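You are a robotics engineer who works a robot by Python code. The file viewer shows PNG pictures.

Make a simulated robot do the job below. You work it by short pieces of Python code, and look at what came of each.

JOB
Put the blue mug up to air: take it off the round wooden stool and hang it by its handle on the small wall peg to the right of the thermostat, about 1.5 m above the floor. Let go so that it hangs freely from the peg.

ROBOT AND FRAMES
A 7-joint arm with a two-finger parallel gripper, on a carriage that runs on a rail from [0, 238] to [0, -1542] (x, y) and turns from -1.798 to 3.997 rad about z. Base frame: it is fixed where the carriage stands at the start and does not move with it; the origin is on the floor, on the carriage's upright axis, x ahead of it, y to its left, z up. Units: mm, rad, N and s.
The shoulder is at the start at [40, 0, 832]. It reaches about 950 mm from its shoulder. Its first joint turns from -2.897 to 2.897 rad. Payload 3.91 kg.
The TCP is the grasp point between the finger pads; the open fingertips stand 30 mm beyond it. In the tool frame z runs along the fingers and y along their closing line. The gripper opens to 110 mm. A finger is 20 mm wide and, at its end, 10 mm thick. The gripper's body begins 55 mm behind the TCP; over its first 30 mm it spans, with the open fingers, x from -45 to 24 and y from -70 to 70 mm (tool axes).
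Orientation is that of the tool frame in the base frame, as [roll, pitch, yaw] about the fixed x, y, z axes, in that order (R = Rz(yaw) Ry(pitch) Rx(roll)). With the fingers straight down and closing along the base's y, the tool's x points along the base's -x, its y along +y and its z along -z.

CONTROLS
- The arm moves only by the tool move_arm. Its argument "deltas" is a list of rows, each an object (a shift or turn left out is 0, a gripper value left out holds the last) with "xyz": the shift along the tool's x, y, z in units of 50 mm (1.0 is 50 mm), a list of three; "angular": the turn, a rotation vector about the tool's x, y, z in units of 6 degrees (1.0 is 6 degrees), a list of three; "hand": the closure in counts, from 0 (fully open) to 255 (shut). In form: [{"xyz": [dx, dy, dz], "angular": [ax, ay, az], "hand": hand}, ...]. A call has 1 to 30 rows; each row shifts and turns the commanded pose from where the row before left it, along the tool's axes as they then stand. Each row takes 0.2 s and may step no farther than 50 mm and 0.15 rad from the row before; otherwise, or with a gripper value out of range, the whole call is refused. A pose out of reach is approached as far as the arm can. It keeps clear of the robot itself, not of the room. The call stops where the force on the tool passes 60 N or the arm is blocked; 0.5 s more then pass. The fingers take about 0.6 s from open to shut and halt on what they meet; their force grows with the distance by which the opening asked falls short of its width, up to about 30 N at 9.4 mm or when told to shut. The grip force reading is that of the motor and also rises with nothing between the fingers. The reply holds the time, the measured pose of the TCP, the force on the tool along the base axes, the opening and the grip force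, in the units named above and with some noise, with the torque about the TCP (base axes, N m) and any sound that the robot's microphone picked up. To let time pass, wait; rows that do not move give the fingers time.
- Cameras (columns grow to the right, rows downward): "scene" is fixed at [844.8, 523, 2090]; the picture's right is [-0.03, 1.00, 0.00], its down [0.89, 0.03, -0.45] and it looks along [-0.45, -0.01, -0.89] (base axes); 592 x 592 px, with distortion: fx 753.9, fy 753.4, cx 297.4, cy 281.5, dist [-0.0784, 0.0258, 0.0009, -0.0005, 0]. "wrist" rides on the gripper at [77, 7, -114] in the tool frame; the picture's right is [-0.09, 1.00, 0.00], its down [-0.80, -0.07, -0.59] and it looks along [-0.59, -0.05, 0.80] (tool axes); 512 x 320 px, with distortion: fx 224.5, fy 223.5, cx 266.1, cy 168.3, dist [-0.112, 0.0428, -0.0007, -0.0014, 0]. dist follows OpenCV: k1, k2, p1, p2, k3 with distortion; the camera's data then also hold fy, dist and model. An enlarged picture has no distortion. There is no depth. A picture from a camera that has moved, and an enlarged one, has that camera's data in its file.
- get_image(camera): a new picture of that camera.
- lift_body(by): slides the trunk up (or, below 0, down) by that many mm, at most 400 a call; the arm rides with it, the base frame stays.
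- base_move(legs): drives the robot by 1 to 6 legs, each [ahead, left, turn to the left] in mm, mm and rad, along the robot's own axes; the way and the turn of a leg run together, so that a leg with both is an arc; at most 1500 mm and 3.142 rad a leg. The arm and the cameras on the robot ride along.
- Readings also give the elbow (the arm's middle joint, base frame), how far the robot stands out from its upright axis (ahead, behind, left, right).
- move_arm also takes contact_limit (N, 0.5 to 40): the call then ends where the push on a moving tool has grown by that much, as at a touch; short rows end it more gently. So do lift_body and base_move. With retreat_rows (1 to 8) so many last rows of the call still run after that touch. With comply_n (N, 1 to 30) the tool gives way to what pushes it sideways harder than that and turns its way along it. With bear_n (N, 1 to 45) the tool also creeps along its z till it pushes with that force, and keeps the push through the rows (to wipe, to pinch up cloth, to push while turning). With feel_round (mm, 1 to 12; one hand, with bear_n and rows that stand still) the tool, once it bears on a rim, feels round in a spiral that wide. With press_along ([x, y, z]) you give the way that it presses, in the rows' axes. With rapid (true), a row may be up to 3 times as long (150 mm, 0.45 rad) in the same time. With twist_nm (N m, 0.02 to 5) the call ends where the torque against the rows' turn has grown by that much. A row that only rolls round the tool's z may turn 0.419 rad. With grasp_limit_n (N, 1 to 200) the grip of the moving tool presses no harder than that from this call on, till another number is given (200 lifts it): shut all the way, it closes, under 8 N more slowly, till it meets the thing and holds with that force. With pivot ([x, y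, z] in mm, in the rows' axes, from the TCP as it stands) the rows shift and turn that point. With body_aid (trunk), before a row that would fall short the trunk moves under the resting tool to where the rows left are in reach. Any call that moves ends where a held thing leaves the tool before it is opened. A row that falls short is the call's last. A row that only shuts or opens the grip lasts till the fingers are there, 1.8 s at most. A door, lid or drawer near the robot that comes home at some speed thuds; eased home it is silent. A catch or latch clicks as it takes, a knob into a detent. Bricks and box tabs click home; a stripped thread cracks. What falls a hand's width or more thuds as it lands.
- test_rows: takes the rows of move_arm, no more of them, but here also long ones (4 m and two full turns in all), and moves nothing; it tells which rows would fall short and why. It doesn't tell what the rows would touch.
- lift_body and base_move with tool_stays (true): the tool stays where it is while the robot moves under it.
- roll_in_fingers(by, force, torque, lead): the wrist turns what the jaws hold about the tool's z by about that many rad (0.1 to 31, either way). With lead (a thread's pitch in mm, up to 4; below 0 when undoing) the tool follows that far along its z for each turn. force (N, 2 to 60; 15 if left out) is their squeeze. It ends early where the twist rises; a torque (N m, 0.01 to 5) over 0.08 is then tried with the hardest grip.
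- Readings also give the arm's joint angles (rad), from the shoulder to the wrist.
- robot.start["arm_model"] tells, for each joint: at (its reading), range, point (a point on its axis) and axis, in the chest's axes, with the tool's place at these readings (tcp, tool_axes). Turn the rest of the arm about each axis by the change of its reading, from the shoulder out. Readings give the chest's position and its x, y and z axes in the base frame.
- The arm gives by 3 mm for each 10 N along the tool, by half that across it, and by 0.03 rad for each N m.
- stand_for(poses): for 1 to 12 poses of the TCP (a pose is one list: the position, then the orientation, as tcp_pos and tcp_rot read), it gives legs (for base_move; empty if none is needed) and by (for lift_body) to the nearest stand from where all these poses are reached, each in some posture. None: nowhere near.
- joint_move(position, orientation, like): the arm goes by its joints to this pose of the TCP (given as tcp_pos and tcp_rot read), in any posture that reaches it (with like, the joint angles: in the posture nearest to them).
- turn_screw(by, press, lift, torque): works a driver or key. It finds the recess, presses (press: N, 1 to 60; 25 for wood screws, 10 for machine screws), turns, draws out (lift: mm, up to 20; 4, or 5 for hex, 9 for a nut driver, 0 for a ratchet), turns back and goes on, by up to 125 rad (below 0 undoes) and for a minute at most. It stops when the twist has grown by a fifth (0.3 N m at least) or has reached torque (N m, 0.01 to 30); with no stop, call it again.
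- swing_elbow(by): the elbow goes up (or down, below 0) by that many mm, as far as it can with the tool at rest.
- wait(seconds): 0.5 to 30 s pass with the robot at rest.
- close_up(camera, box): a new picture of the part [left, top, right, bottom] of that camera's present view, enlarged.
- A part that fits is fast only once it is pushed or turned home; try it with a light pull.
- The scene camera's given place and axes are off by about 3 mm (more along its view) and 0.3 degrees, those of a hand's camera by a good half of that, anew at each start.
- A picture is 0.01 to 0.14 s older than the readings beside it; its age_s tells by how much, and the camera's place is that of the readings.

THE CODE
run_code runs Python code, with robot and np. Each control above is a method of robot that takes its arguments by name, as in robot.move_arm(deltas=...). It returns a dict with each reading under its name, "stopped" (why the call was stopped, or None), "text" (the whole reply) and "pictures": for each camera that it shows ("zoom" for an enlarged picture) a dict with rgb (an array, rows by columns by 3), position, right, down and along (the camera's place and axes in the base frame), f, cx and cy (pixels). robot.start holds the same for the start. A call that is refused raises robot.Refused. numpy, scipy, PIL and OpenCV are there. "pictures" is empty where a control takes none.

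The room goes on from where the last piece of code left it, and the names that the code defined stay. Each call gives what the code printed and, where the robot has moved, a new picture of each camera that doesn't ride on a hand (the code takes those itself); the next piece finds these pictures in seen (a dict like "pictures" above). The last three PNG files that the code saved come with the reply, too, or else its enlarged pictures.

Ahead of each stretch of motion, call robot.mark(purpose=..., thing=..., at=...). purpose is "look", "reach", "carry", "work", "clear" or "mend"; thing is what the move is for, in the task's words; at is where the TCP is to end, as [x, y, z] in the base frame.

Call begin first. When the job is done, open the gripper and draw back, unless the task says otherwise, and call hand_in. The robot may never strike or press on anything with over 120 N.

Request:
begin()

```text
The code runs in /workdir/runs/start0.
time_s: 0.0
tcp_pos: [501.8, 187.6, 999.1]
tcp_rot: [3.141, 0.0, 3.141]
ft_force: [0.1, 0.0, -0.2]
ft_torque: [0.03, 0.02, 0.04]
finger_gap: 109.7
finger_force: 0.2
joint angles: [-0.284, 0.267, 0.131, 1.365, -0.035, 1.511, 0.412]
elbow: [170.1, 42.0, 1187.2]
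trunk travel left (down, up): [-277.0, 313.0]
robot x, y, heading: [-2.4, -2.5, -0.002]
stands out: [552.0, 209.0, 448.0, 1752.0]
chest position: [0.6, -0.9, 831.3]
chest axes: [[1.0, 0.0, 0.0], [0.0, 1.0, 0.0], [0.0, 0.0, 1.0]]
at 0 s; pictures: scene
```

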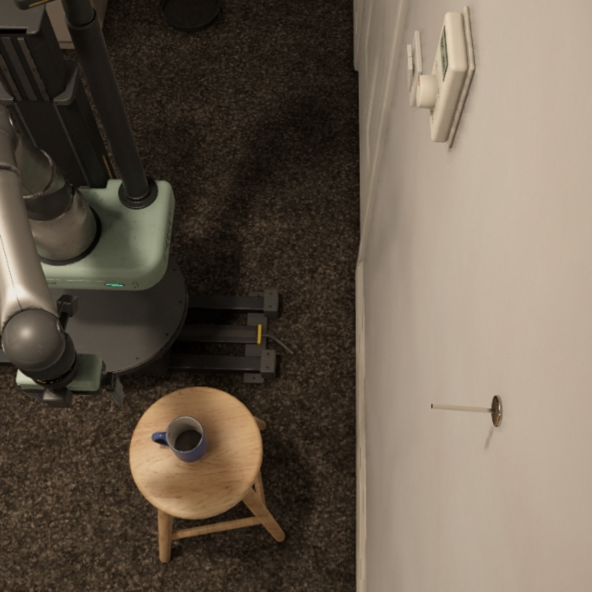

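```python
import numpy as np, cv2
from PIL import Image
print({k:v for k,v in robot.start.items() if k!='pictures'})
for k,v in robot.start['pictures'].items(): print(k,{a:b for a,b in v.items() if a!='rgb'})
def save(p,n): Image.fromarray(np.asarray(p['rgb']).astype('uint8')).save(n)
z1=robot.close_up(camera='scene',box=[130,390,230,490]); 
print(z1['text']); z1=z1['pictures']['zoom']; print({a:b for a,b in z1.items() if a!='rgb'}); save(z1,'z1.png')
z2=robot.close_up(camera='scene',box=[415,360,515,460])['pictures']['zoom']; save(z2,'z2.png')
w0=robot.get_image(camera='wrist')['pictures']['wrist']; save(w0,'w0.png');print({a:b for a,b in w0.items() if a!='rgb'})
```

```text
{'stopped': None, 'text': 'time_s: 0.0\ntcp_pos: [501.8, 187.6, 999.1]\ntcp_rot: [3.141, 0.0, 3.141]\nft_force: [0.1, 0.0, -0.2]\nft_torque: [0.03, 0.02, 0.04]\nfinger_gap: 109.7\nfinger_force: 0.2\njoint angles: [-0.284, 0.267, 0.131, 1.365, -0.035, 1.511, 0.412]\nelbow: [170.1, 42.0, 1187.2]\ntrunk travel left (down, up): [-277.0, 313.0]\nrobot x, y, heading: [-2.4, -2.5, -0.002]\nstands out: [552.0, 209.0, 448.0, 1752.0]\nchest position: [0.6, -0.9, 831.3]\nchest axes: [[1.0, 0.0, 0.0], [0.0, 1.0, 0.0], [0.0, 0.0, 1.0]]', 'time_s': 0.0, 'tcp_pos': [501.8, 187.6, 999.1], 'tcp_rot': [3.141, 0.0, 3.141], 'ft_force': [0.1, 0.0, -0.2], 'ft_torque': [0.03, 0.02, 0.04], 'finger_gap': 109.7, 'finger_force': 0.2, 'joint angles': [-0.284, 0.267, 0.131, 1.365, -0.035, 1.511, 0.412], 'elbow': [170.1, 42.0, 1187.2], 'trunk travel left (down, up)': [-277.0, 313.0], 'robot x, y, heading': [-2.4, -2.5, -0.002], 'stands out': [552.0, 209.0, 448.0, 1752.0], 'chest position': [0.6, -0.9, 831.3], 'chest axes': [[1.0, 0.0, 0.0], [0.0, 1.0, 0.0], [0.0, 0.0, 1.0]], 'arm_model': {'at': [-0.28379, 0.26616, 0.13142, 1.3652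, -0.03421, 1.51233, 0.4126], 'range': [[-2.86234, 2.86234], [-1.46608, 2.05949], [-2.56563, 2.56563], [0.03491, 2.56563], [-2.86234, 2.86234], [-2.00713, 2.00713], [-3.00197, 3.00197]], 'point': [[40.0, 0.0, -160.0], [40.0, 0.0, 0.0], [68.8, 8.4, 110.0], [169.3, 42.9, 356.8], [277.2, 88.7, 387.8], [501.1, 186.7, 373.5], [501.1, 186.7, 303.5]], 'axis': [[0.0, 0.0, -1.0], [-0.28, 0.96, 0.0], [0.2526, 0.0737, 0.9648], [-0.3989, 0.9163, 0.0345], [0.9145, 0.4003, -0.0583], [-0.401, 0.9161, 0.0004], [0.0, 0.0004, -1.0]], 'slides': [False, False, False, False, False, False, False], 'tcp': [501.1, 186.8, 168.5], 'tool_axes': [[-1.0, -0.0001, 0.0], [-0.0001, 1.0, 0.0004], [0.0, 0.0004, -1.0]]}}
scene {'position': array([ 844.8,  523. , 2090. ]), 'right': array([-0.033 ,  0.9995,  0.    ]), 'down': array([ 0.8942,  0.0295, -0.4468]), 'along': array([-0.4465, -0.0147, -0.8947]), 'f': 753.9, 'cx': 297.4, 'cy': 281.5, 'fy': 753.4, 'dist': array([-0.0784,  0.0258,  0.0009, -0.0005,  0.    ]), 'model': 'radial', 'age_s': 0.094}
wrist {'position': array([ 424.8,  194.2, 1115.4]), 'right': array([8.780e-02, 9.961e-01, 1.000e-04]), 'down': array([ 0.8007, -0.0707,  0.595 ]), 'along': array([ 0.5926, -0.0521, -0.8038]), 'f': 224.5, 'cx': 266.1, 'cy': 168.3, 'fy': 223.5, 'dist': array([-0.112 ,  0.0428, -0.0007, -0.0014,  0.    ]), 'model': 'radial', 'age_s': 0.041}
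5.82 times; it has an f, cx and cy of its own
{'position': array([ 844.8,  523. , 2090. ]), 'right': array([-0.033 ,  0.9995,  0.    ]), 'down': array([ 0.8942,  0.0295, -0.4468]), 'along': array([-0.4465, -0.0147, -0.8947]), 'f': 4391.3, 'cx': 984.4, 'cy': -633.8, 'age_s': 0.094}
{'position': array([ 424.8,  194.2, 1115.4]), 'right': array([8.780e-02, 9.961e-01, 1.000e-04]), 'down': array([ 0.8007, -0.0707,  0.595 ]), 'along': array([ 0.5926, -0.0521, -0.8038]), 'f': 224.5, 'cx': 266.1, 'cy': 168.3, 'fy': 223.5, 'dist': array([-0.112 ,  0.0428, -0.0007, -0.0014,  0.    ]), 'model': 'radial', 'age_s': 0.041}
at 0 s; pictures: z1.png, z2.png, w0.png
```

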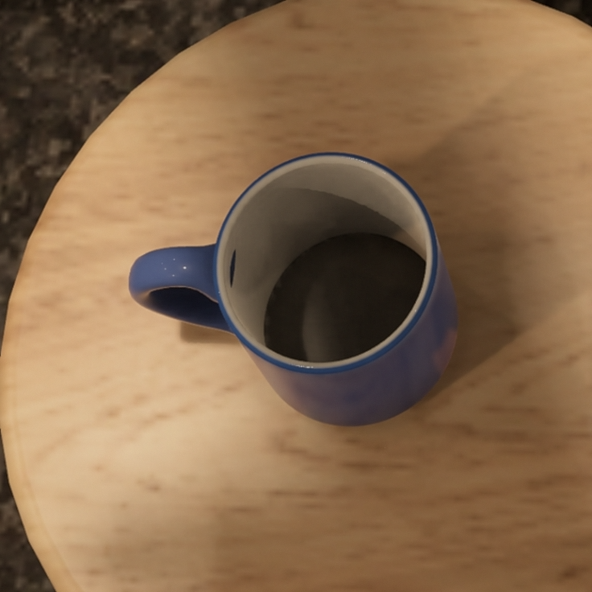

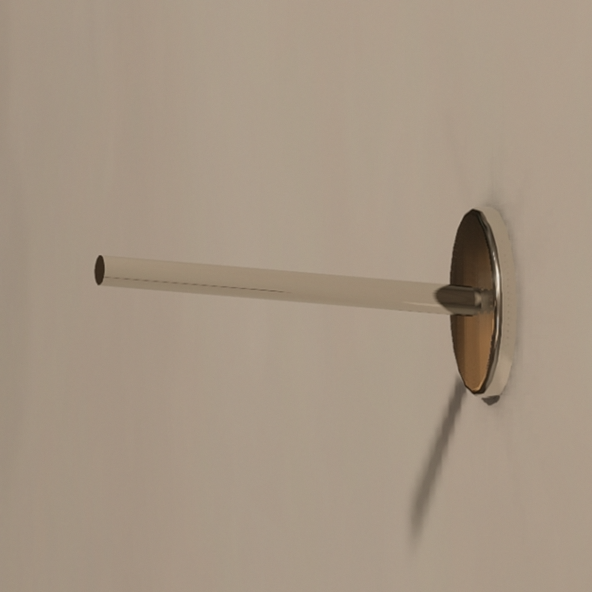

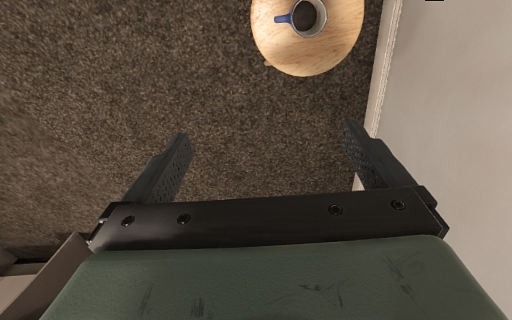

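```python
wz=robot.close_up(camera='wrist',box=[260,0,345,53])['pictures']['zoom']; save(wz,'wz.png');print({a:b for a,b in wz.items() if a!='rgb'}, wz['rgb'].shape)
z3=robot.close_up(camera='scene',box=[145,408,215,468])['pictures']['zoom']; save(z3,'z3.png');print({a:b for a,b in z3.items() if a!='rgb'})
z4=robot.close_up(camera='scene',box=[300,0,592,292])['pictures']['zoom']; save(z4,'z4.png');print({a:b for a,b in z4.items() if a!='rgb'})
print({a:b for a,b in z2.items() if a!='rgb'})
```

```text
{'position': array([ 424.8,  194.2, 1115.4]), 'right': array([8.780e-02, 9.961e-01, 1.000e-04]), 'down': array([ 0.8007, -0.0707,  0.595 ]), 'along': array([ 0.5926, -0.0521, -0.8038]), 'f': 1177.8, 'cx': 50.9, 'cy': 944.1, 'age_s': 0.041} (320, 512, 3)
{'position': array([ 844.8,  523. , 2090. ]), 'right': array([-0.033 ,  0.9995,  0.    ]), 'down': array([ 0.8942,  0.0295, -0.4468]), 'along': array([-0.4465, -0.0147, -0.8947]), 'f': 6300.3, 'cx': 1282.4, 'cy': -1019.7, 'age_s': 0.094}
{'position': array([ 844.8,  523. , 2090. ]), 'right': array([-0.033 ,  0.9995,  0.    ]), 'down': array([ 0.8942,  0.0295, -0.4468]), 'along': array([-0.4465, -0.0147, -0.8947]), 'f': 1492.8, 'cx': -5.2, 'cy': 571.0, 'age_s': 0.094}
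{'position': array([ 844.8,  523. , 2090. ]), 'right': array([-0.033 ,  0.9995,  0.    ]), 'down': array([ 0.8942,  0.0295, -0.4468]), 'along': array([-0.4465, -0.0147, -0.8947]), 'f': 4376.3, 'cx': -684.8, 'cy': -456.4, 'age_s': 0.094}
at 0 s; pictures: wz.png, z3.png, z4.png
```

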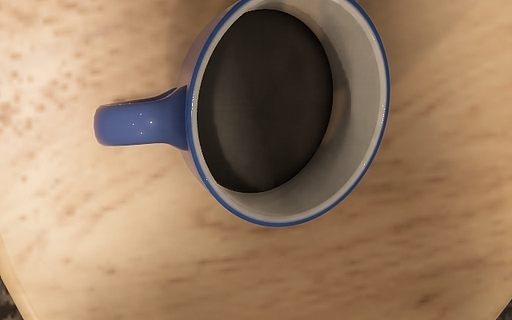

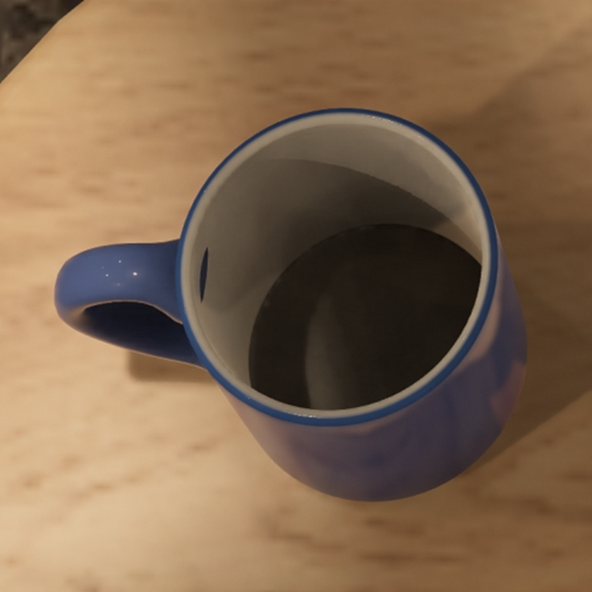

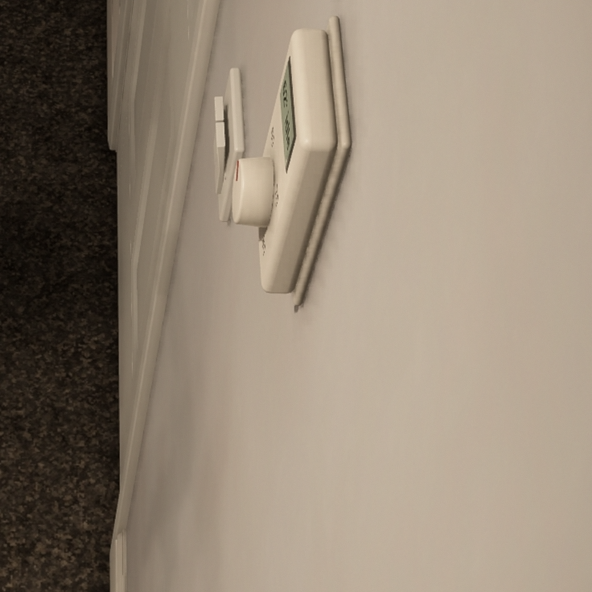

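```python
from scipy.optimize import least_squares
from scipy.spatial.transform import Rotation as Rot
def Rc(p): return np.array([p['right'],p['down'],p['along']],float)
def K(p): return np.array([[p['f'],0,p['cx']],[0,p.get('fy',p['f']),p['cy']],[0,0,1.]])
def ray(p,u,v):
    d=np.array(p.get('dist',np.zeros(5)),float)
    q=cv2.undistortPoints(np.array([[[u,v]]],float),K(p),d)[0,0]
    r=Rc(p).T@np.array([q[0],q[1],1]); return r/np.linalg.norm(r)
def proj(p,X):
    X=np.atleast_2d(np.array(X,float)); C=(X-p['position'])@Rc(p).T
    d=np.array(p.get('dist',np.zeros(5)),float)
    return cv2.projectPoints(C,np.zeros(3),np.zeros(3),K(p),d)[0][:,0,:]
def onpl(p,u,v,ax,val):
    r=ray(p,u,v); o=np.array(p['position'],float); return o+r*(val-o[ax])/r[ax]
def tri(*obs):
    A=np.zeros((3,3));b=np.zeros(3)
    for p,u,v in obs:
        r=ray(p,u,v);M=np.eye(3)-np.outer(r,r);A+=M;b+=M@p['position']
    X=np.linalg.solve(A,b)
    return X,[np.linalg.norm(np.cross(X-p['position'],ray(p,u,v))) for p,u,v in obs]
def fitc(obs,x0):
    def f(x):
        return [np.linalg.norm(onpl(p,u,v,2,x[2])[:2]-x[:2])-x[3] for p,pts in obs for u,v in pts]
    r=least_squares(f,x0); return r.x.round(1),np.round(r.fun,1)
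np.set_printoptions(suppress=True,precision=3,linewidth=150)
sc=robot.start['pictures']['scene']
print('rim',fitc([(z3,[(345,108),(176,270),(498,255),(322,426),(222,160),(455,155),(225,387),(450,377)]),(wz,[(187,110),(277,227),(390,90),(357,5),(236,5),(210,190),(360,180)])],[430,320,600,40]))
print('dark',fitc([(z3,[(249,360),(385,224),(290,265),(460,245)]),(wz,[(333,85),(265,10),(255,192),(310,155),(318,38)])],[430,320,600,40]))
print('stool',fitc([(sc,[(130,455),(263,450),(198,387),(196,519)]),(w0,[(251,20),(304,76),(364,10),(270,63),(346,55)])],[430,320,600,140]))
for u,v in [(356,270),(356,400),(356,590),(354,60)]: print('floor',onpl(sc,u,v,2,0))
for u,v in [(382,5),(366,115)]: print('floorw',onpl(w0,u,v,2,0))
for z in (1480,1500,1520): print(onpl(z2,480,301,2,z),onpl(z2,99,270,2,z))
```

```text
rim (array([445.2, 280.4, 574.3,  38.5]), array([-0.2,  2.1, -0.7,  1.9,  1.7, -1.6,  2.2,  1.3, -2. , -2.3,  0.8,  0.8, -0.1, -3.4, -0.6]))
dark (array([ 487.9,  304.6, 1161.2,  134.5]), array([ 5.1, -4.2, -5.8,  5. ,  0.9, -2. ,  0.1,  1.2, -0.2]))
stool (array([450.2, 293.5, 462.5, 143.1]), array([ 5.5, -1.6,  1.1,  3.8, -4.7, -1.3,  0.5, -2.8, -0.5]))
floor [-244.436  670.331    0.   ]
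floor [177.509 669.879   0.   ]
floor [692.936 670.648   0.   ]
floor [-1112.865   666.193     0.   ]
floorw [437.66  682.695   0.   ]
floorw [937.524 689.483   0.   ]
[ 656.204  683.926 1480.   ] [ 653.409  629.534 1480.   ]
[ 662.387  678.65  1500.   ] [ 659.684  626.041 1500.   ]
[ 668.571  673.373 1520.   ] [ 665.959  622.548 1520.   ]
at 0 s; pictures: none, as the robot has not moved
```

```python
from scipy.ndimage import map_coordinates
def rimpts(p,c,r0,r1,n=72):
    im=np.asarray(p['rgb']).astype(float); b=im[...,2]-im[...,0]
    out=[]
    for a in np.linspace(0,2*np.pi,n,endpoint=False):
        rs=np.arange(r0,r1,.25); u=c[0]+rs*np.cos(a); v=c[1]+rs*np.sin(a)
        ok=(u>1)&(v>1)&(u<im.shape[1]-2)&(v<im.shape[0]-2)
        s=map_coordinates(b,[v,u],order=1)
        i=np.where((s>-3)&ok)[0]
        if len(i): out.append((u[i[0]],v[i[0]]))
    return out
A=rimpts(z3,(337,267),130,180); B=rimpts(wz,(288,105),85,140)
def fit2(p,pts,z):
    P=np.array([onpl(p,u,v,2,z)[:2] for u,v in pts])
    r=least_squares(lambda x:np.linalg.norm(P-x[:2],axis=1)-x[2],[*P.mean(0),40],loss='soft_l1',f_scale=.3)
    return r.x.round(1),np.median(abs(r.fun)).round(2)
for z in (500,520,540,560,580): print(z,fit2(z3,A,z),fit2(wz,B,z))
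st=robot.close_up(camera='scene',box=[110,375,310,575])['pictures']['zoom']; save(st,'st.png')
ws=robot.close_up(camera='wrist',box=[240,0,410,106])['pictures']['zoom']; save(ws,'ws.png')
```

```text
500 (array([426.2, 266.7,  39.5]), np.float64(0.14)) (array([446.1, 294. ,  41.1]), np.float64(0.12))
520 (array([431.5, 269.9,  39. ]), np.float64(0.14)) (array([445.4, 290.8,  39.8]), np.float64(0.11))
540 (array([436.8, 273.1,  38.5]), np.float64(0.14)) (array([444.7, 287.5,  38.4]), np.float64(0.11))
560 (array([442. , 276.3,  38. ]), np.float64(0.14)) (array([444. , 284.3,  37.1]), np.float64(0.11))
580 (array([447.3, 279.6,  37.5]), np.float64(0.14)) (array([443.4, 281. ,  35.7]), np.float64(0.1))
at 0 s; pictures: st.png, ws.png
```

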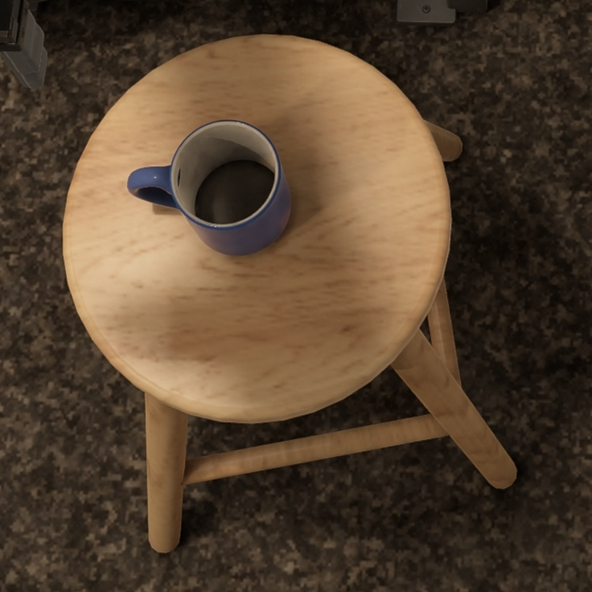

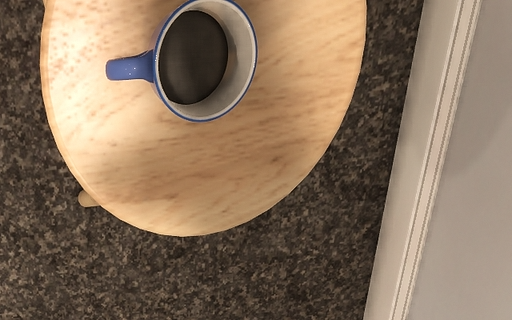

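```python
dk=[(249,360),(385,224),(290,265),(460,245),(265,298),(335,233),(425,229)]
bt=[(378,501),(526,365),(490,455),(440,489),(310,485),(275,457)]
dkw=[(333,85),(265,10),(255,192),(310,155),(318,38),(285,181)]
for z in (440,450,460,470,480): print(z,'dark',fit2(z3,dk,z),fit2(wz,dkw,z),'bottom',fit2(z3,bt,z))
S1=[(63,235),(265,34),(451,220),(250,422),(120,100),(400,95),(115,362),(395,358)]
S2=[(40,60),(186,236),(366,20),(340,125),(280,198),(75,175),(120,220)]
for z in (420,440,450,460,480): print(z,fit2(st,S1,z),fit2(ws,S2,z))
for z in (510,520,530): print(onpl(z3,55,292,2,z),onpl(wz,95,124,2,z),onpl(wz,140,101,2,z),onpl(wz,140,144,2,z))
```

```text
440 dark (array([433.8, 271.1,  34.5]), np.float64(0.1)) (array([445. , 289.7,  34.5]), np.float64(0.19)) bottom (array([436.4, 273. ,  37.1]), np.float64(0.18))
450 dark (array([436.2, 272.6,  34.3]), np.float64(0.1)) (array([444.7, 288.2,  34. ]), np.float64(0.19)) bottom (array([438.9, 274.6,  36.8]), np.float64(0.18))
460 dark (array([438.7, 274.2,  34.1]), np.float64(0.1)) (array([444.4, 286.8,  33.5]), np.float64(0.19)) bottom (array([441.4, 276.1,  36.6]), np.float64(0.18))
470 dark (array([441.2, 275.7,  33.9]), np.float64(0.1)) (array([444.1, 285.4,  33. ]), np.float64(0.19)) bottom (array([443.9, 277.6,  36.4]), np.float64(0.18))
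480 dark (array([443.7, 277.2,  33.7]), np.float64(0.09)) (array([443.8, 284. ,  32.4]), np.float64(0.19)) bottom (array([446.3, 279.1,  36.2]), np.float64(0.18))
420 (array([441.3, 282.8, 148.9]), np.float64(0.61)) (array([453.1, 302.4, 150.9]), np.float64(0.27))
440 (array([446.1, 285.7, 147.1]), np.float64(0.61)) (array([452.3, 299.3, 146.5]), np.float64(0.27))
450 (array([448.6, 287.1, 146.2]), np.float64(0.6)) (array([451.9, 297.7, 144.4]), np.float64(0.26))
460 (array([451. , 288.6, 145.3]), np.float64(0.6)) (array([451.4, 296.2, 142.2]), np.float64(0.26))
480 (array([455.8, 291.5, 143.5]), np.float64(0.59)) (array([450.6, 293. , 137.8]), np.float64(0.26))
[438.648 197.83  510.   ] [443.866 211.309 510.   ] [437.64  230.564 510.   ] [452.521 229.924 510.   ]
[441.219 199.888 520.   ] [443.551 211.027 520.   ] [437.427 229.963 520.   ] [452.063 229.334 520.   ]
[443.79  201.946 530.   ] [443.236 210.744 530.   ] [437.215 229.362 530.   ] [451.605 228.744 530.   ]
at 0 s; pictures: none, as the robot has not moved
```

```python
f1=robot.close_up(camera='wrist',box=[100,115,260,215])['pictures']['zoom']; save(f1,'f1.png')
f2=robot.close_up(camera='scene',box=[0,300,140,440])['pictures']['zoom']; save(f2,'f2.png')
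f3=robot.close_up(camera='wrist',box=[300,105,460,205])['pictures']['zoom']; save(f3,'f3.png')
am=robot.start['arm_model']; q0=np.array(am['at']); rng=np.array(am['range']); PT=np.array(am['point']); AX=np.array(am['axis'])
def fk(q,chest):
    R=np.eye(3);t=np.zeros(3);pts=[]
    for i in range(7):
        pts.append(R@PT[i]+t+chest)
        Ri=Rot.from_rotvec(AX[i]/np.linalg.norm(AX[i])*(q[i]-q0[i])).as_matrix()
        t=t+R@(PT[i]-Ri@PT[i]);R=R@Ri
    return R@np.array(am['tcp'])+t+chest,R@np.array(am['tool_axes']).T,np.array(pts)
def ik(p,R,chest,qs,w=2.):
    def f(q):
        a,B,_=fk(q,chest); return np.r_[a-p,300*Rot.from_matrix(B@R.T).as_rotvec(),w*(q-qs)]
    r=least_squares(f,np.clip(qs,rng[:,0]+1e-3,rng[:,1]-1e-3),bounds=(rng[:,0],rng[:,1])); return r.x,np.linalg.norm(r.fun[:6])
def Rg(psi,th,up):
    psi,th=np.radians([psi,th]); z=np.array([np.cos(th)*np.cos(psi),np.cos(th)*np.sin(psi),-np.sin(th)])
    x=up*np.array([np.sin(th)*np.cos(psi),np.sin(th)*np.sin(psi),np.cos(th)]); return np.c_[x,np.cross(z,x),z]
def E(r): return Rot.from_euler('xyz',r).as_matrix()
def sl(Ra,Rb,s): return Ra@Rot.from_rotvec(s*Rot.from_matrix(Ra.T@Rb).as_rotvec()).as_matrix()
def follow(q,pa,Ra,ca,pb,Rb,cb,n=20):
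    m=0
    for s in np.linspace(0,1,n)[1:]:
        q,e=ik(pa+(pb-pa)*s,sl(Ra,Rb,s),ca+(cb-ca)*s,q); m=max(m,e)
    return q,m
p0=np.array(robot.start['tcp_pos']);R0=E(robot.start['tcp_rot']);c0=np.array(robot.start['chest position'])
for by in (0,230):
  for up,th in ((1,25),(1,35),(-1,35),(-1,45)):
    R=Rg(-33,th,up);pg=np.array([445,288,490])-20*R[:,2];c1=c0+[0,by,0]
    q,e=follow(q0,p0+[0,by,0],R0,c1,pg,R,c1)
    Rm=Rot.from_euler('y',-55,degrees=True).as_matrix()@Rot.from_euler('z',91,degrees=True).as_matrix()
    Rh=Rm@R;ph=np.array([655,647,1410])-20*Rh[:,2];c2=c0+[0,230,300]
    q2,e2=follow(q,pg,R,c1,ph,Rh,c2)
    print(by,up,th,'pick',q.round(2),round(e,1),fk(q,c1)[2][[3,5]].round(),'\n   hang',q2.round(2),round(e2,1),fk(q2,c2)[2][[3,5]].round().tolist())
for u,v in [(335,17),(348,148),(298,308)]: print('thermo',onpl(z4,u,v,1,688))
```

```text
0 1 25 pick [-0.96  1.2   0.1   1.78 -1.51  1.23 -0.17] 0.0 [[249. 302. 933.]
 [274. 399. 585.]] 
   hang [ 0.32  1.24  1.85  1.53 -2.55  0.42 -2.7 ] 20.4 [[390.0, 153.0, 1265.0], [515.0, 474.0, 1376.0]]
0 1 35 pick [-0.9   1.12  0.12  1.84 -1.51  1.07 -0.22] 0.0 [[261. 282. 964.]
 [290. 388. 619.]] 
   hang [ 0.27  0.63  1.22  1.52 -2.86  0.29 -1.63] 0.2 [[277.0, 202.0, 1430.0], [493.0, 491.0, 1404.0]]
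0 -1 35 pick [-1.26  1.15 -0.31  1.84 -1.2   0.73  2.83] 0.0 [[161. 340. 954.]
 [290. 388. 619.]] 
   hang [ 0.27  0.63  1.22  1.52 -2.86  0.29  1.51] 0.3 [[277.0, 202.0, 1430.0], [493.0, 491.0, 1404.0]]
0 -1 45 pick [-1.31  1.11 -0.43  1.88 -0.99  0.48  2.62] 0.0 [[148. 338. 970.]
 [312. 375. 649.]] 
   hang [-0.23  0.36  0.46  1.47 -2.86  0.13  1.94] 0.1 [[198.0, 284.0, 1475.0], [476.0, 512.0, 1432.0]]
230 1 25 pick [-0.71  1.19 -0.07  2.28 -2.03  1.2   0.35] 0.0 [[320. 466. 938.]
 [274. 399. 585.]] 
   hang [ 0.26  1.39  2.02  1.53 -2.45  0.53 -3.  ] 24.0 [[408.0, 168.0, 1214.0], [515.0, 474.0, 1376.0]]
230 1 35 pick [-0.61  1.08 -0.04  2.32 -2.14  1.06  0.29] 0.0 [[331. 430. 976.]
 [290. 388. 619.]] 
   hang [ 0.27  0.63  1.22  1.52 -2.86  0.29 -1.63] 0.3 [[277.0, 202.0, 1430.0], [493.0, 491.0, 1404.0]]
230 -1 35 pick [ 0.09  1.27  0.59  2.32 -2.31  1.62  3.  ] 0.1 [[414. 215. 912.]
 [290. 388. 619.]] 
   hang [ 0.27  0.63  1.22  1.52 -2.86  0.29  1.51] 0.1 [[277.0, 202.0, 1430.0], [493.0, 491.0, 1404.0]]
230 -1 45 pick [ 0.06  1.12  0.52  2.34 -2.24  1.3   3.  ] 0.1 [[397. 228. 969.]
 [312. 375. 649.]] 
   hang [-0.12  0.39  0.62  1.47 -2.6   0.15  1.62] 0.0 [[208.0, 272.0, 1472.0], [476.0, 512.0, 1432.0]]
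thermo [ 203.295  688.    1495.012]
thermo [ 297.682  688.    1496.182]
thermo [ 294.46   688.    1354.717]
at 0 s; pictures: f1.png, f2.png, f3.png
```

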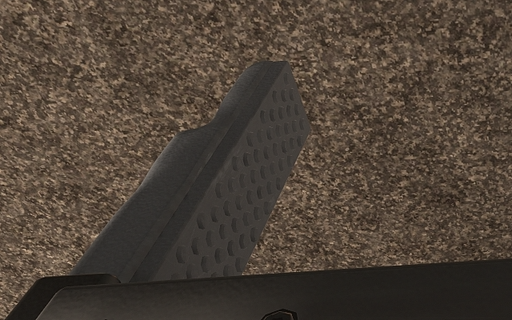

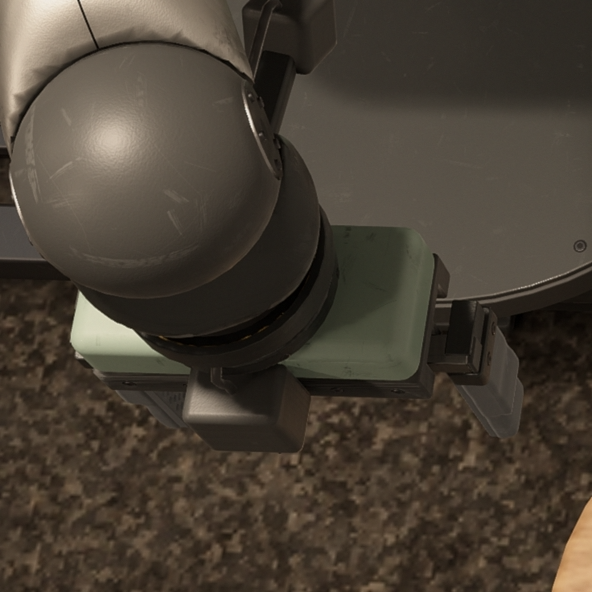

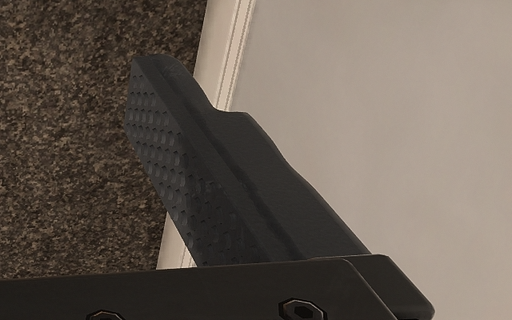

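```python
def rows_from(poses,p,R,hand=None):
    rows=[]
    for pn,Rn in poses:
        r={'xyz':(R.T@(pn-p)/50).tolist(),'angular':(np.degrees(Rot.from_matrix(R.T@Rn).as_rotvec())/6).tolist()}
        if hand is not None: r['hand']=hand
        rows.append(r);p,R=pn,Rn
    return rows
def ease(n,k=3):
    v=np.array([min(1,(i+.7)/k,(n-i-.3)/k) for i in range(n)]);return np.cumsum(v)/v.sum()
def bez(P,S):
    from math import comb
    P=np.array(P,float);n=len(P)-1;t=np.linspace(0,1,400)[:,None]
    C=sum(comb(n,i)*t**i*(1-t)**(n-i)*P[i] for i in range(n+1))
    L=np.r_[0,np.cumsum(np.linalg.norm(np.diff(C,axis=0),axis=1))]+np.arange(400)*1e-9
    return np.array([[np.interp(s*L[-1],L,C[:,k]) for k in range(3)] for s in S])
def pose(r): return np.array(r['tcp_pos'],float),E(r['tcp_rot'])
def eul(R): return Rot.from_matrix(R).as_euler('xyz')
Rp=Rg(-33,45,-1); C=np.array([444.7,288,487.]); pre=C-125*Rp[:,2]
S=ease(14); P=bez([p0,pre-90*Rp[:,2],pre],S)
poses=[(P[i],sl(R0,Rp,min(1,S[i]/.95))) for i in range(len(S))]
rows=rows_from(poses,p0,R0,0)
print(robot.test_rows(deltas=rows+[{'xyz':[0,0,2.1]}])['text'])
for roll in (55,70,85):
    Rh=Rot.from_euler('y',-roll,degrees=True).as_matrix()@Rot.from_euler('z',91,degrees=True).as_matrix()@Rp
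    ph=np.array([655,648,1410])-20*Rh[:,2]
    print(roll,robot.stand_for(poses=[[*ph,*eul(Rh)]])['text'])
for u,v in [(135,55),(172,55),(190,72),(215,111),(247,113),(285,158),(368,255)]:
    X=onpl(f3,u,v,0,p0[0]-10); print(R0.T@(X-p0))
```

```text
every row is in reach
55 legs: [[0.1, 242.6, 0.0]]
by: 300.0
70 legs: [[0.1, 224.7, 0.0]]
by: 300.0
85 legs: [[0.1, 224.7, 0.0]]
by: 300.0
[10.032 54.577 24.572]
[10.037 62.388 23.031]
[10.038 63.269 14.06 ]
[10.037 62.088 -3.081]
[10.04  67.476 -4.736]
[ 10.04   67.296 -20.651]
[ 10.04   67.15  -45.969]
at 0 s; pictures: scene
```

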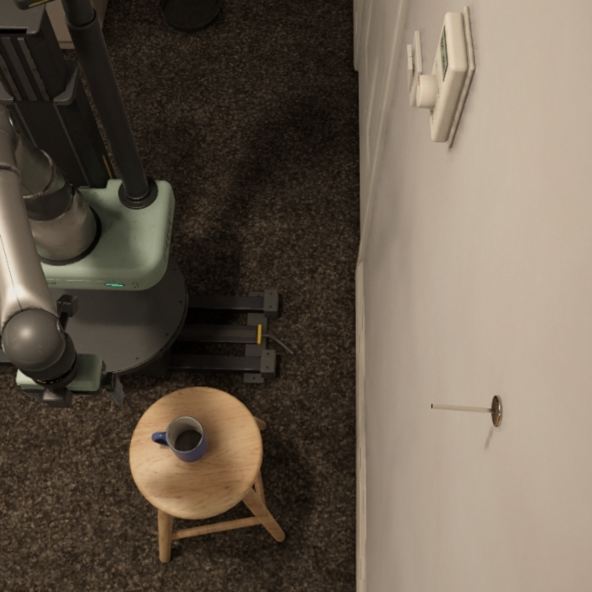

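```python
robot.mark(purpose='reach',thing='blue mug',at=(C-19*Rp[:,2]).tolist())
r=robot.move_arm(deltas=rows); print(r['text']); print(pre,eul(Rp))
pc,Rcmd=poses[-1]
w1=robot.get_image(camera='wrist')['pictures']['wrist']; save(w1,'w1.png')
u,v=proj(w1,C)[0];print(u,v)
w1z=robot.close_up(camera='wrist',box=[int(u-130),max(0,int(v-75)),int(u+110),max(0,int(v-75))+150])['pictures']['zoom']; save(w1z,'w1z.png')
```

```text
time_s: 3.2
tcp_pos: [368.7, 335.4, 575.0]
tcp_rot: [3.139, 0.782, 2.564]
ft_force: [0.2, 0.1, -0.2]
ft_torque: [0.01, 0.04, -0.01]
finger_gap: 109.7
finger_force: 0.0
joint angles: [-1.161, 0.862, -0.066, 1.957, -1.126, 0.827, 2.69]
elbow: [164.9, 287.2, 1048.1]
joints allow a turn about the tool's z of: [1.222, -5.76]
trunk travel left (down, up): [-277.0, 313.0]
robot x, y, heading: [-2.4, -2.5, -0.002]
stands out: [428.0, 209.0, 479.0, 1752.0]
chest position: [0.6, -0.9, 831.3]
chest axes: [[1.0, 0.0, 0.0], [0.0, 1.0, -0.0001], [0.0, 0.0001, 1.0]]
[370.571 336.14  575.388] [3.142 0.785 2.566]
266.9081587271939 94.53997667019621
at 3 s; pictures: scene, w1.png, w1z.png
```

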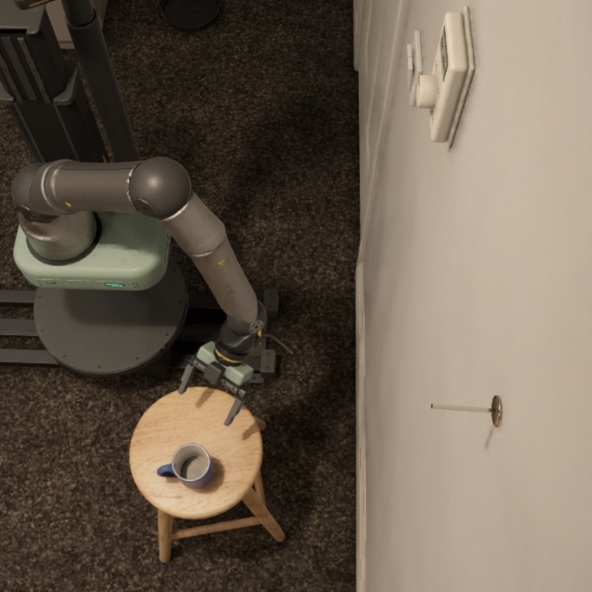

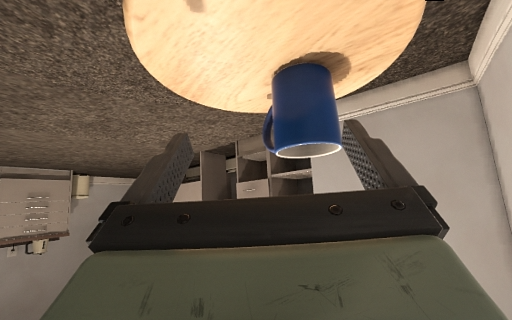

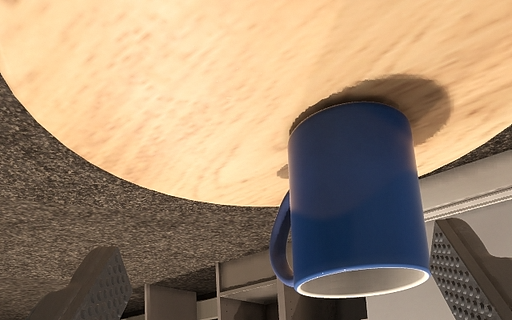

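```python
z5=robot.close_up(camera='scene',box=[150,432,220,502])['pictures']['zoom']; save(z5,'z5.png')
w2=robot.close_up(camera='wrist',box=[215,55,391,165])['pictures']['zoom']; save(w2,'w2.png')
st2=robot.close_up(camera='scene',box=[110,375,310,575])['pictures']['zoom']; save(st2,'st2.png')
w1b=robot.get_image(camera='wrist');print(w1b['text']);w1b=w1b['pictures']['wrist']
def blue(p):
    im=np.asarray(p['rgb']).astype(float);return (im[...,2]-im[...,0])>25
for p in (w1,w1b): print(np.argwhere(blue(p)[40:170,240:350]).mean(0))
```

```text
taken
[70.943 64.917]
[73.152 65.359]
at 3 s; pictures: z5.png, w2.png, st2.png
```

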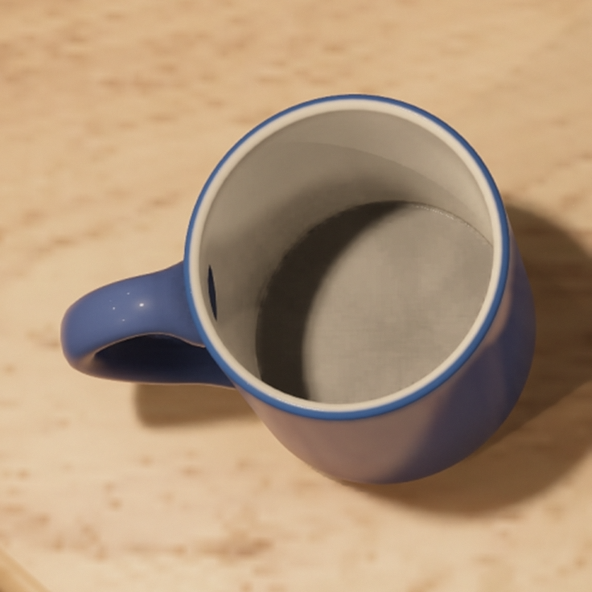

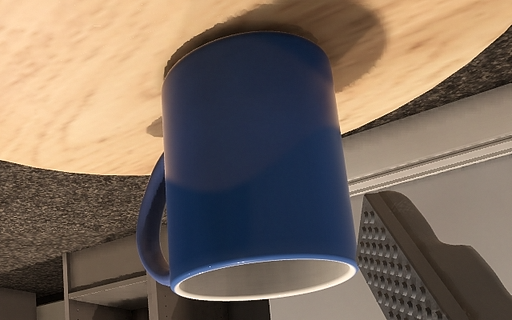

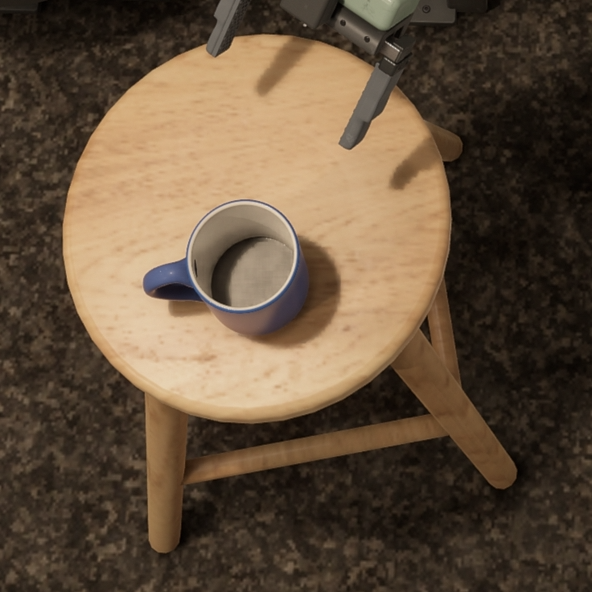

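```python
A=rimpts(z5,(346,256),130,185)
for z in (530,540,550): print(z,fit2(z5,A,z))
print(w1['position'],w1['along'],w1['age_s'],w2['position'],w2['along'],w2['age_s'],w1b['age_s'])
def circ(c,r,z,n=1440):
    a=np.linspace(0,2*np.pi,n);return np.c_[c[0]+r*np.cos(a),c[1]+r*np.sin(a),np.full(n,z)]
def dcurve(p,X,pts):
    U=proj(p,X);return [np.min(np.linalg.norm(U-q,axis=1)) for q in np.array(pts,float)]
def side(p,c,u,v):
    d=ray(p,u,v)[:2];d/=np.linalg.norm(d);o=c-p['position'][:2];return abs(d[0]*o[1]-d[1]*o[0])
rimw=[(170,287),(358,266),(260,253),(210,263),(320,252),(240,302),(300,297),(340,286)]
sidew=[(162,100),(165,180),(169,260),(333,80),(344,160),(355,240)]
botw=[(255,31),(200,45),(305,40)]
for rr in (38.5,39.5,40.5,41.5):
    f=lambda x:np.r_[dcurve(w2,circ(x,rr,x[2]),rimw),[2*(side(w2,x[:2],u,v)-rr) for u,v in sidew],dcurve(w2,circ(x,rr-1.5,x[3]),botw)]
    s=least_squares(f,[500,300,540,445],diff_step=1e-3);print(rr,s.x,s.fun.round(1))
S3=[(124,10),(135,55),(170,90),(220,108),(255,112),(345,93),(385,70),(415,35),(424,5)]
for z in (440,445,450,455): print(z,fit2(w1b,S3,z),fit2(ws,S2,z))
for z in (515,525): print(onpl(z5,61,340,2,z),onpl(z5,130,277,2,z),onpl(z5,145,333,2,z),onpl(z3,135,243,2,z),onpl(z3,135,302,2,z))
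# same wood marks seen by the wrist camera from both places
for u,v in [(136,235),(140,215),(140,258)]: print(side(w2,s.x[:2],u,v))
```

```text
530 (array([492.6, 290. ,  38.7]), np.float64(0.15))
540 (array([494.8, 291.5,  38.5]), np.float64(0.14))
550 (array([497.1, 293. ,  38.2]), np.float64(0.14))
[259.5 415.1 602.5] [ 0.8   -0.581 -0.153] 0.05 [259.5 415.1 602.5] [ 0.8   -0.581 -0.153] 0.05 0.05
38.5 [493.809 306.522 545.544 456.262] [ 1.1  0.1  4.1  2.9  2.9  3.1  5.   4.6 -3.7 -1.3  0.2 -2.2 -1.1  0.1  0.9  1.3  2.4]
39.5 [500.027 303.641 544.029 452.397] [ 1.2  0.1  4.1  2.9  2.9  3.1  5.   4.6 -3.7 -1.3  0.2 -2.3 -1.   0.1  0.9  1.3  2.4]
40.5 [506.22  300.777 542.523 448.554] [ 1.2  0.2  4.1  3.   2.9  3.1  5.   4.6 -3.8 -1.3  0.3 -2.3 -1.1  0.1  0.9  1.3  2.4]
41.5 [512.565 297.84  540.981 444.58 ] [ 1.3  0.3  4.1  3.   2.9  3.2  5.   4.6 -3.8 -1.2  0.4 -2.3 -1.   0.2  0.9  1.3  2.4]
440 (array([457.2, 292.8, 150.7]), np.float64(0.97)) (array([452.3, 299.3, 146.5]), np.float64(0.27))
445 (array([451.1, 296.5, 146.1]), np.float64(0.93)) (array([452.1, 298.5, 145.4]), np.float64(0.27))
450 (array([445. , 300.3, 141.5]), np.float64(0.9)) (array([451.9, 297.7, 144.4]), np.float64(0.26))
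455 (array([438.9, 304.1, 136.8]), np.float64(0.87)) (array([451.6, 296.9, 143.3]), np.float64(0.26))
[513.126 218.812 515.   ] [496.919 234.299 515.   ] [510.703 239.609 515.   ] [426.705 217.657 515.   ] [441.818 219.389 515.   ]
[515.232 220.743 525.   ] [499.128 236.132 525.   ] [512.824 241.408 525.   ] [429.36  219.595 525.   ] [444.377 221.317 525.   ]
56.10769787166376
53.67625679200192
54.93616314112181
at 3 s; pictures: none, as the robot has not moved
```

```python
HD=-78.8
Rp=Rg(HD+58,45,-1); C=np.array([502,303.5,490.]); pre=C-80*Rp[:,2]
p,R=pose(r)
S=ease(5,2);P=bez([p,pre-30*Rp[:,2],pre],S)
poses=[(P[i],sl(R,Rp,S[i])) for i in range(len(S))]
rows=rows_from(poses,p,R,0)
t=robot.test_rows(deltas=rows+[{'xyz':[0,0,1.3]}])['text'];print(t)
assert 'every row' in t
robot.mark(purpose='reach',thing='blue mug',at=(C-18*Rp[:,2]).tolist())
r=robot.move_arm(deltas=rows); print(r['text']); print(pre,eul(Rp))
w3=robot.get_image(camera='wrist')['pictures']['wrist']; save(w3,'w3.png')
w3z=robot.close_up(camera='wrist',box=[146,30,386,180])['pictures']['zoom']
def overlay(p,curves,n,sc_=2):
    im=cv2.resize(np.asarray(p['rgb']).astype('uint8'),None,fx=sc_,fy=sc_,interpolation=cv2.INTER_CUBIC)
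    for X in curves:
        for u,v in proj(p,X):
            if abs(u)<5000 and abs(v)<5000: cv2.circle(im,(int(round((u+.5)*sc_-.5)),int(round((v+.5)*sc_-.5))),1,(255,0,0),-1)
    Image.fromarray(im).save(n)
overlay(w3z,[circ(C,39.7,543,90),circ(C,39.7,495,90),circ(C,38.5,447,90)],'w3z.png')
```

```text
every row is in reach
time_s: 4.8
tcp_pos: [448.0, 322.7, 547.4]
tcp_rot: [-3.133, 0.786, 2.788]
ft_force: [-0.3, 0.1, 0.2]
ft_torque: [0.02, -0.02, 0.02]
finger_gap: 109.7
finger_force: 0.0
joint angles: [-1.089, 0.944, -0.18, 1.925, -1.447, 0.623, 2.712]
elbow: [197.7, 287.2, 1025.1]
joints allow a turn about the tool's z of: [2.269, -5.585]
trunk travel left (down, up): [-277.0, 313.0]
robot x, y, heading: [-2.4, -2.5, -0.002]
stands out: [499.0, 209.0, 448.0, 1752.0]
chest position: [0.6, -0.9, 831.7]
chest axes: [[1.0, 0.0, 0.0], [0.0, 1.0, 0.0], [0.0, 0.0, 1.0]]
[449.118 323.588 546.569] [3.142 0.785 2.779]
at 5 s; pictures: scene, w3.png, w3z.png
```

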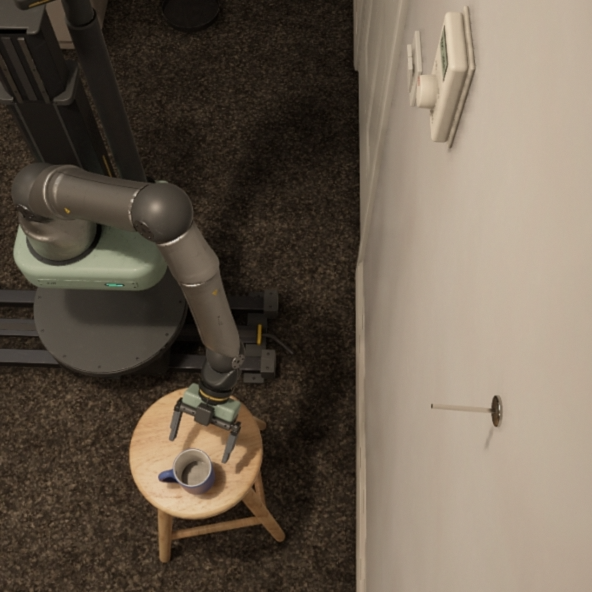

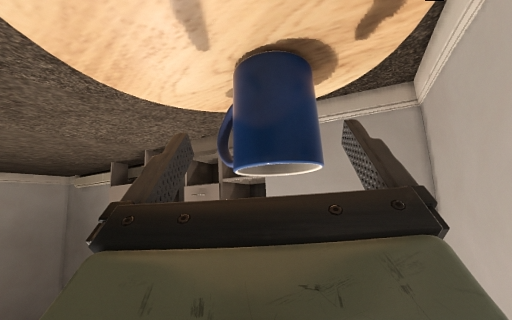

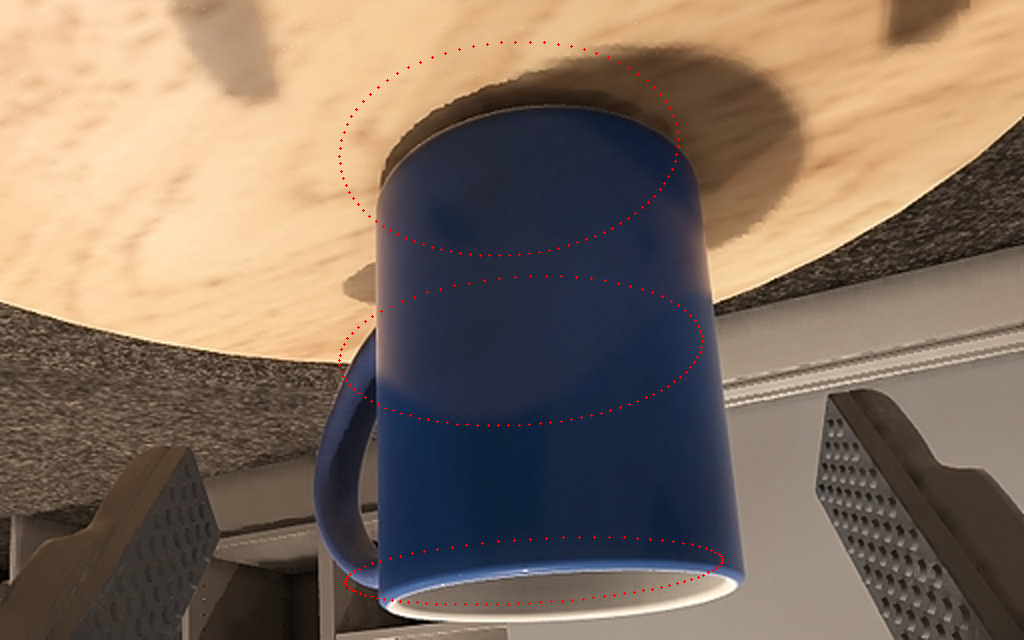

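```python
def mugscene():
    z=robot.close_up(camera='scene',box=[152,437,222,507])['pictures']['zoom']
    return z,fit2(z,rimpts(z,(346,256),125,195),544)
za,fa=mugscene();print(fa)
r=robot.wait(seconds=1.0);print(r['text'])
z6,fb=mugscene();print(fb);save(z6,'z6.png')
w4=robot.close_up(camera='wrist',box=[156,35,396,185])['pictures']['zoom']
overlay(w4,[],'w4.png')
```

```text
(array([506.8, 295.9,  38.4]), np.float64(0.15))
time_s: 5.8
tcp_pos: [447.9, 322.9, 547.3]
tcp_rot: [-3.133, 0.786, 2.787]
ft_force: [-0.2, 0.2, 0.9]
mean force: [-0.16, 0.1, 0.03]
ft_torque: [-0.01, 0.03, -0.01]
finger_gap: 109.7
finger_force: 0.0
joint angles: [-1.089, 0.946, -0.18, 1.925, -1.447, 0.625, 2.712]
elbow: [201.3, 289.0, 1026.6]
trunk travel left (down, up): [-277.0, 313.0]
robot x, y, heading: [-2.4, -2.5, -0.002]
stands out: [498.0, 209.0, 448.0, 1752.0]
chest position: [0.6, -0.9, 831.7]
chest axes: [[1.0, 0.0, 0.0], [0.0, 1.0, 0.0], [0.0, 0.0, 1.0]]
(array([506.8, 295.9,  38.4]), np.float64(0.15))
at 6 s; pictures: scene, z6.png, w4.png
```

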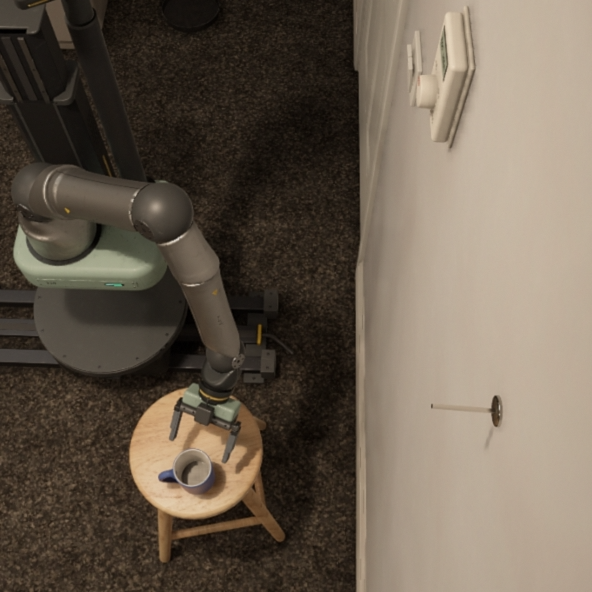

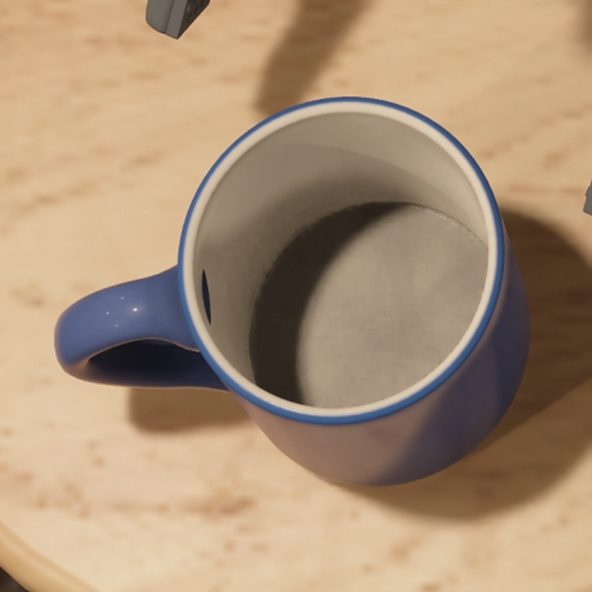

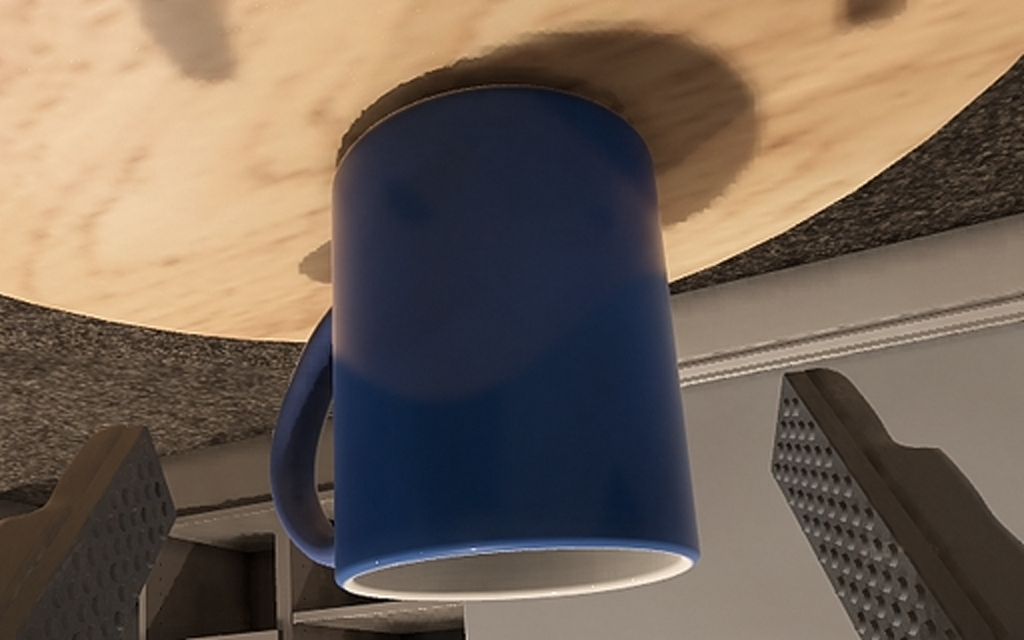

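```python
h=lambda L:[((u+.5)/2-.5,(v+.5)/2-.5) for u,v in L]
rimw=h([(480,601),(400,599),(600,591),(660,579),(500,547),(400,561),(620,545),(342,585),(692,562)])
sidew=h([(333,220),(334,400),(335,560),(657,200),(676,350),(696,530)])
botw=h([(510,84),(420,102),(600,103)])
for rr in (38.5,39.5,40.5,41.5):
    f=lambda x:np.r_[dcurve(w4,circ(x,rr-1.2,x[2],6000),rimw),[2*(side(w4,x[:2],u,v)-rr) for u,v in sidew],dcurve(w4,circ(x,rr-1.5,x[3],6000),botw)]
    s=least_squares(f,[513,307,547,450],diff_step=3e-4);print(rr,s.x,s.fun.round(1))
print([side(w4,np.array([513,307.]),u,v) for u,v in h([(271,480),(315,480)])])
for z in (505,527): print(onpl(z6,55,348,2,z),onpl(z6,124,282,2,z),onpl(z6,140,339,2,z))
print(w4['position'],w4['along'])
```

```text
38.5 [508.331 307.051 547.287 456.138] [ 1.   0.5  0.8  0.5  1.1  0.4  0.8  1.4  0.7 -2.8 -0.5  1.3 -2.3 -0.2  1.   0.7  0.6  0.1]
39.5 [513.172 305.216 546.55  453.01 ] [ 1.   0.5  0.9  0.5  1.1  0.4  0.8  1.4  0.7 -2.8 -0.5  1.4 -2.4 -0.2  1.1  0.7  0.6  0.1]
40.5 [518.037 303.374 545.817 449.85 ] [ 1.   0.5  0.9  0.5  1.1  0.4  0.8  1.4  0.7 -2.8 -0.4  1.5 -2.4 -0.2  1.2  0.7  0.6  0.1]
41.5 [522.861 301.547 545.09  446.736] [ 1.   0.5  0.8  0.5  1.1  0.4  0.7  1.3  0.7 -2.8 -0.4  1.6 -2.4 -0.1  1.2  0.7  0.6  0.1]
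[np.float64(54.80177495343494), np.float64(45.406023785406084)]
[523.295 221.01  505.   ] [506.351 236.475 505.   ] [520.368 242.064 505.   ]
[527.758 225.202 527.   ] [511.048 240.452 527.   ] [524.871 245.963 527.   ]
[325.8 376.2 574.8] [ 0.904 -0.4   -0.151]
at 6 s; pictures: none, as the robot has not moved
```

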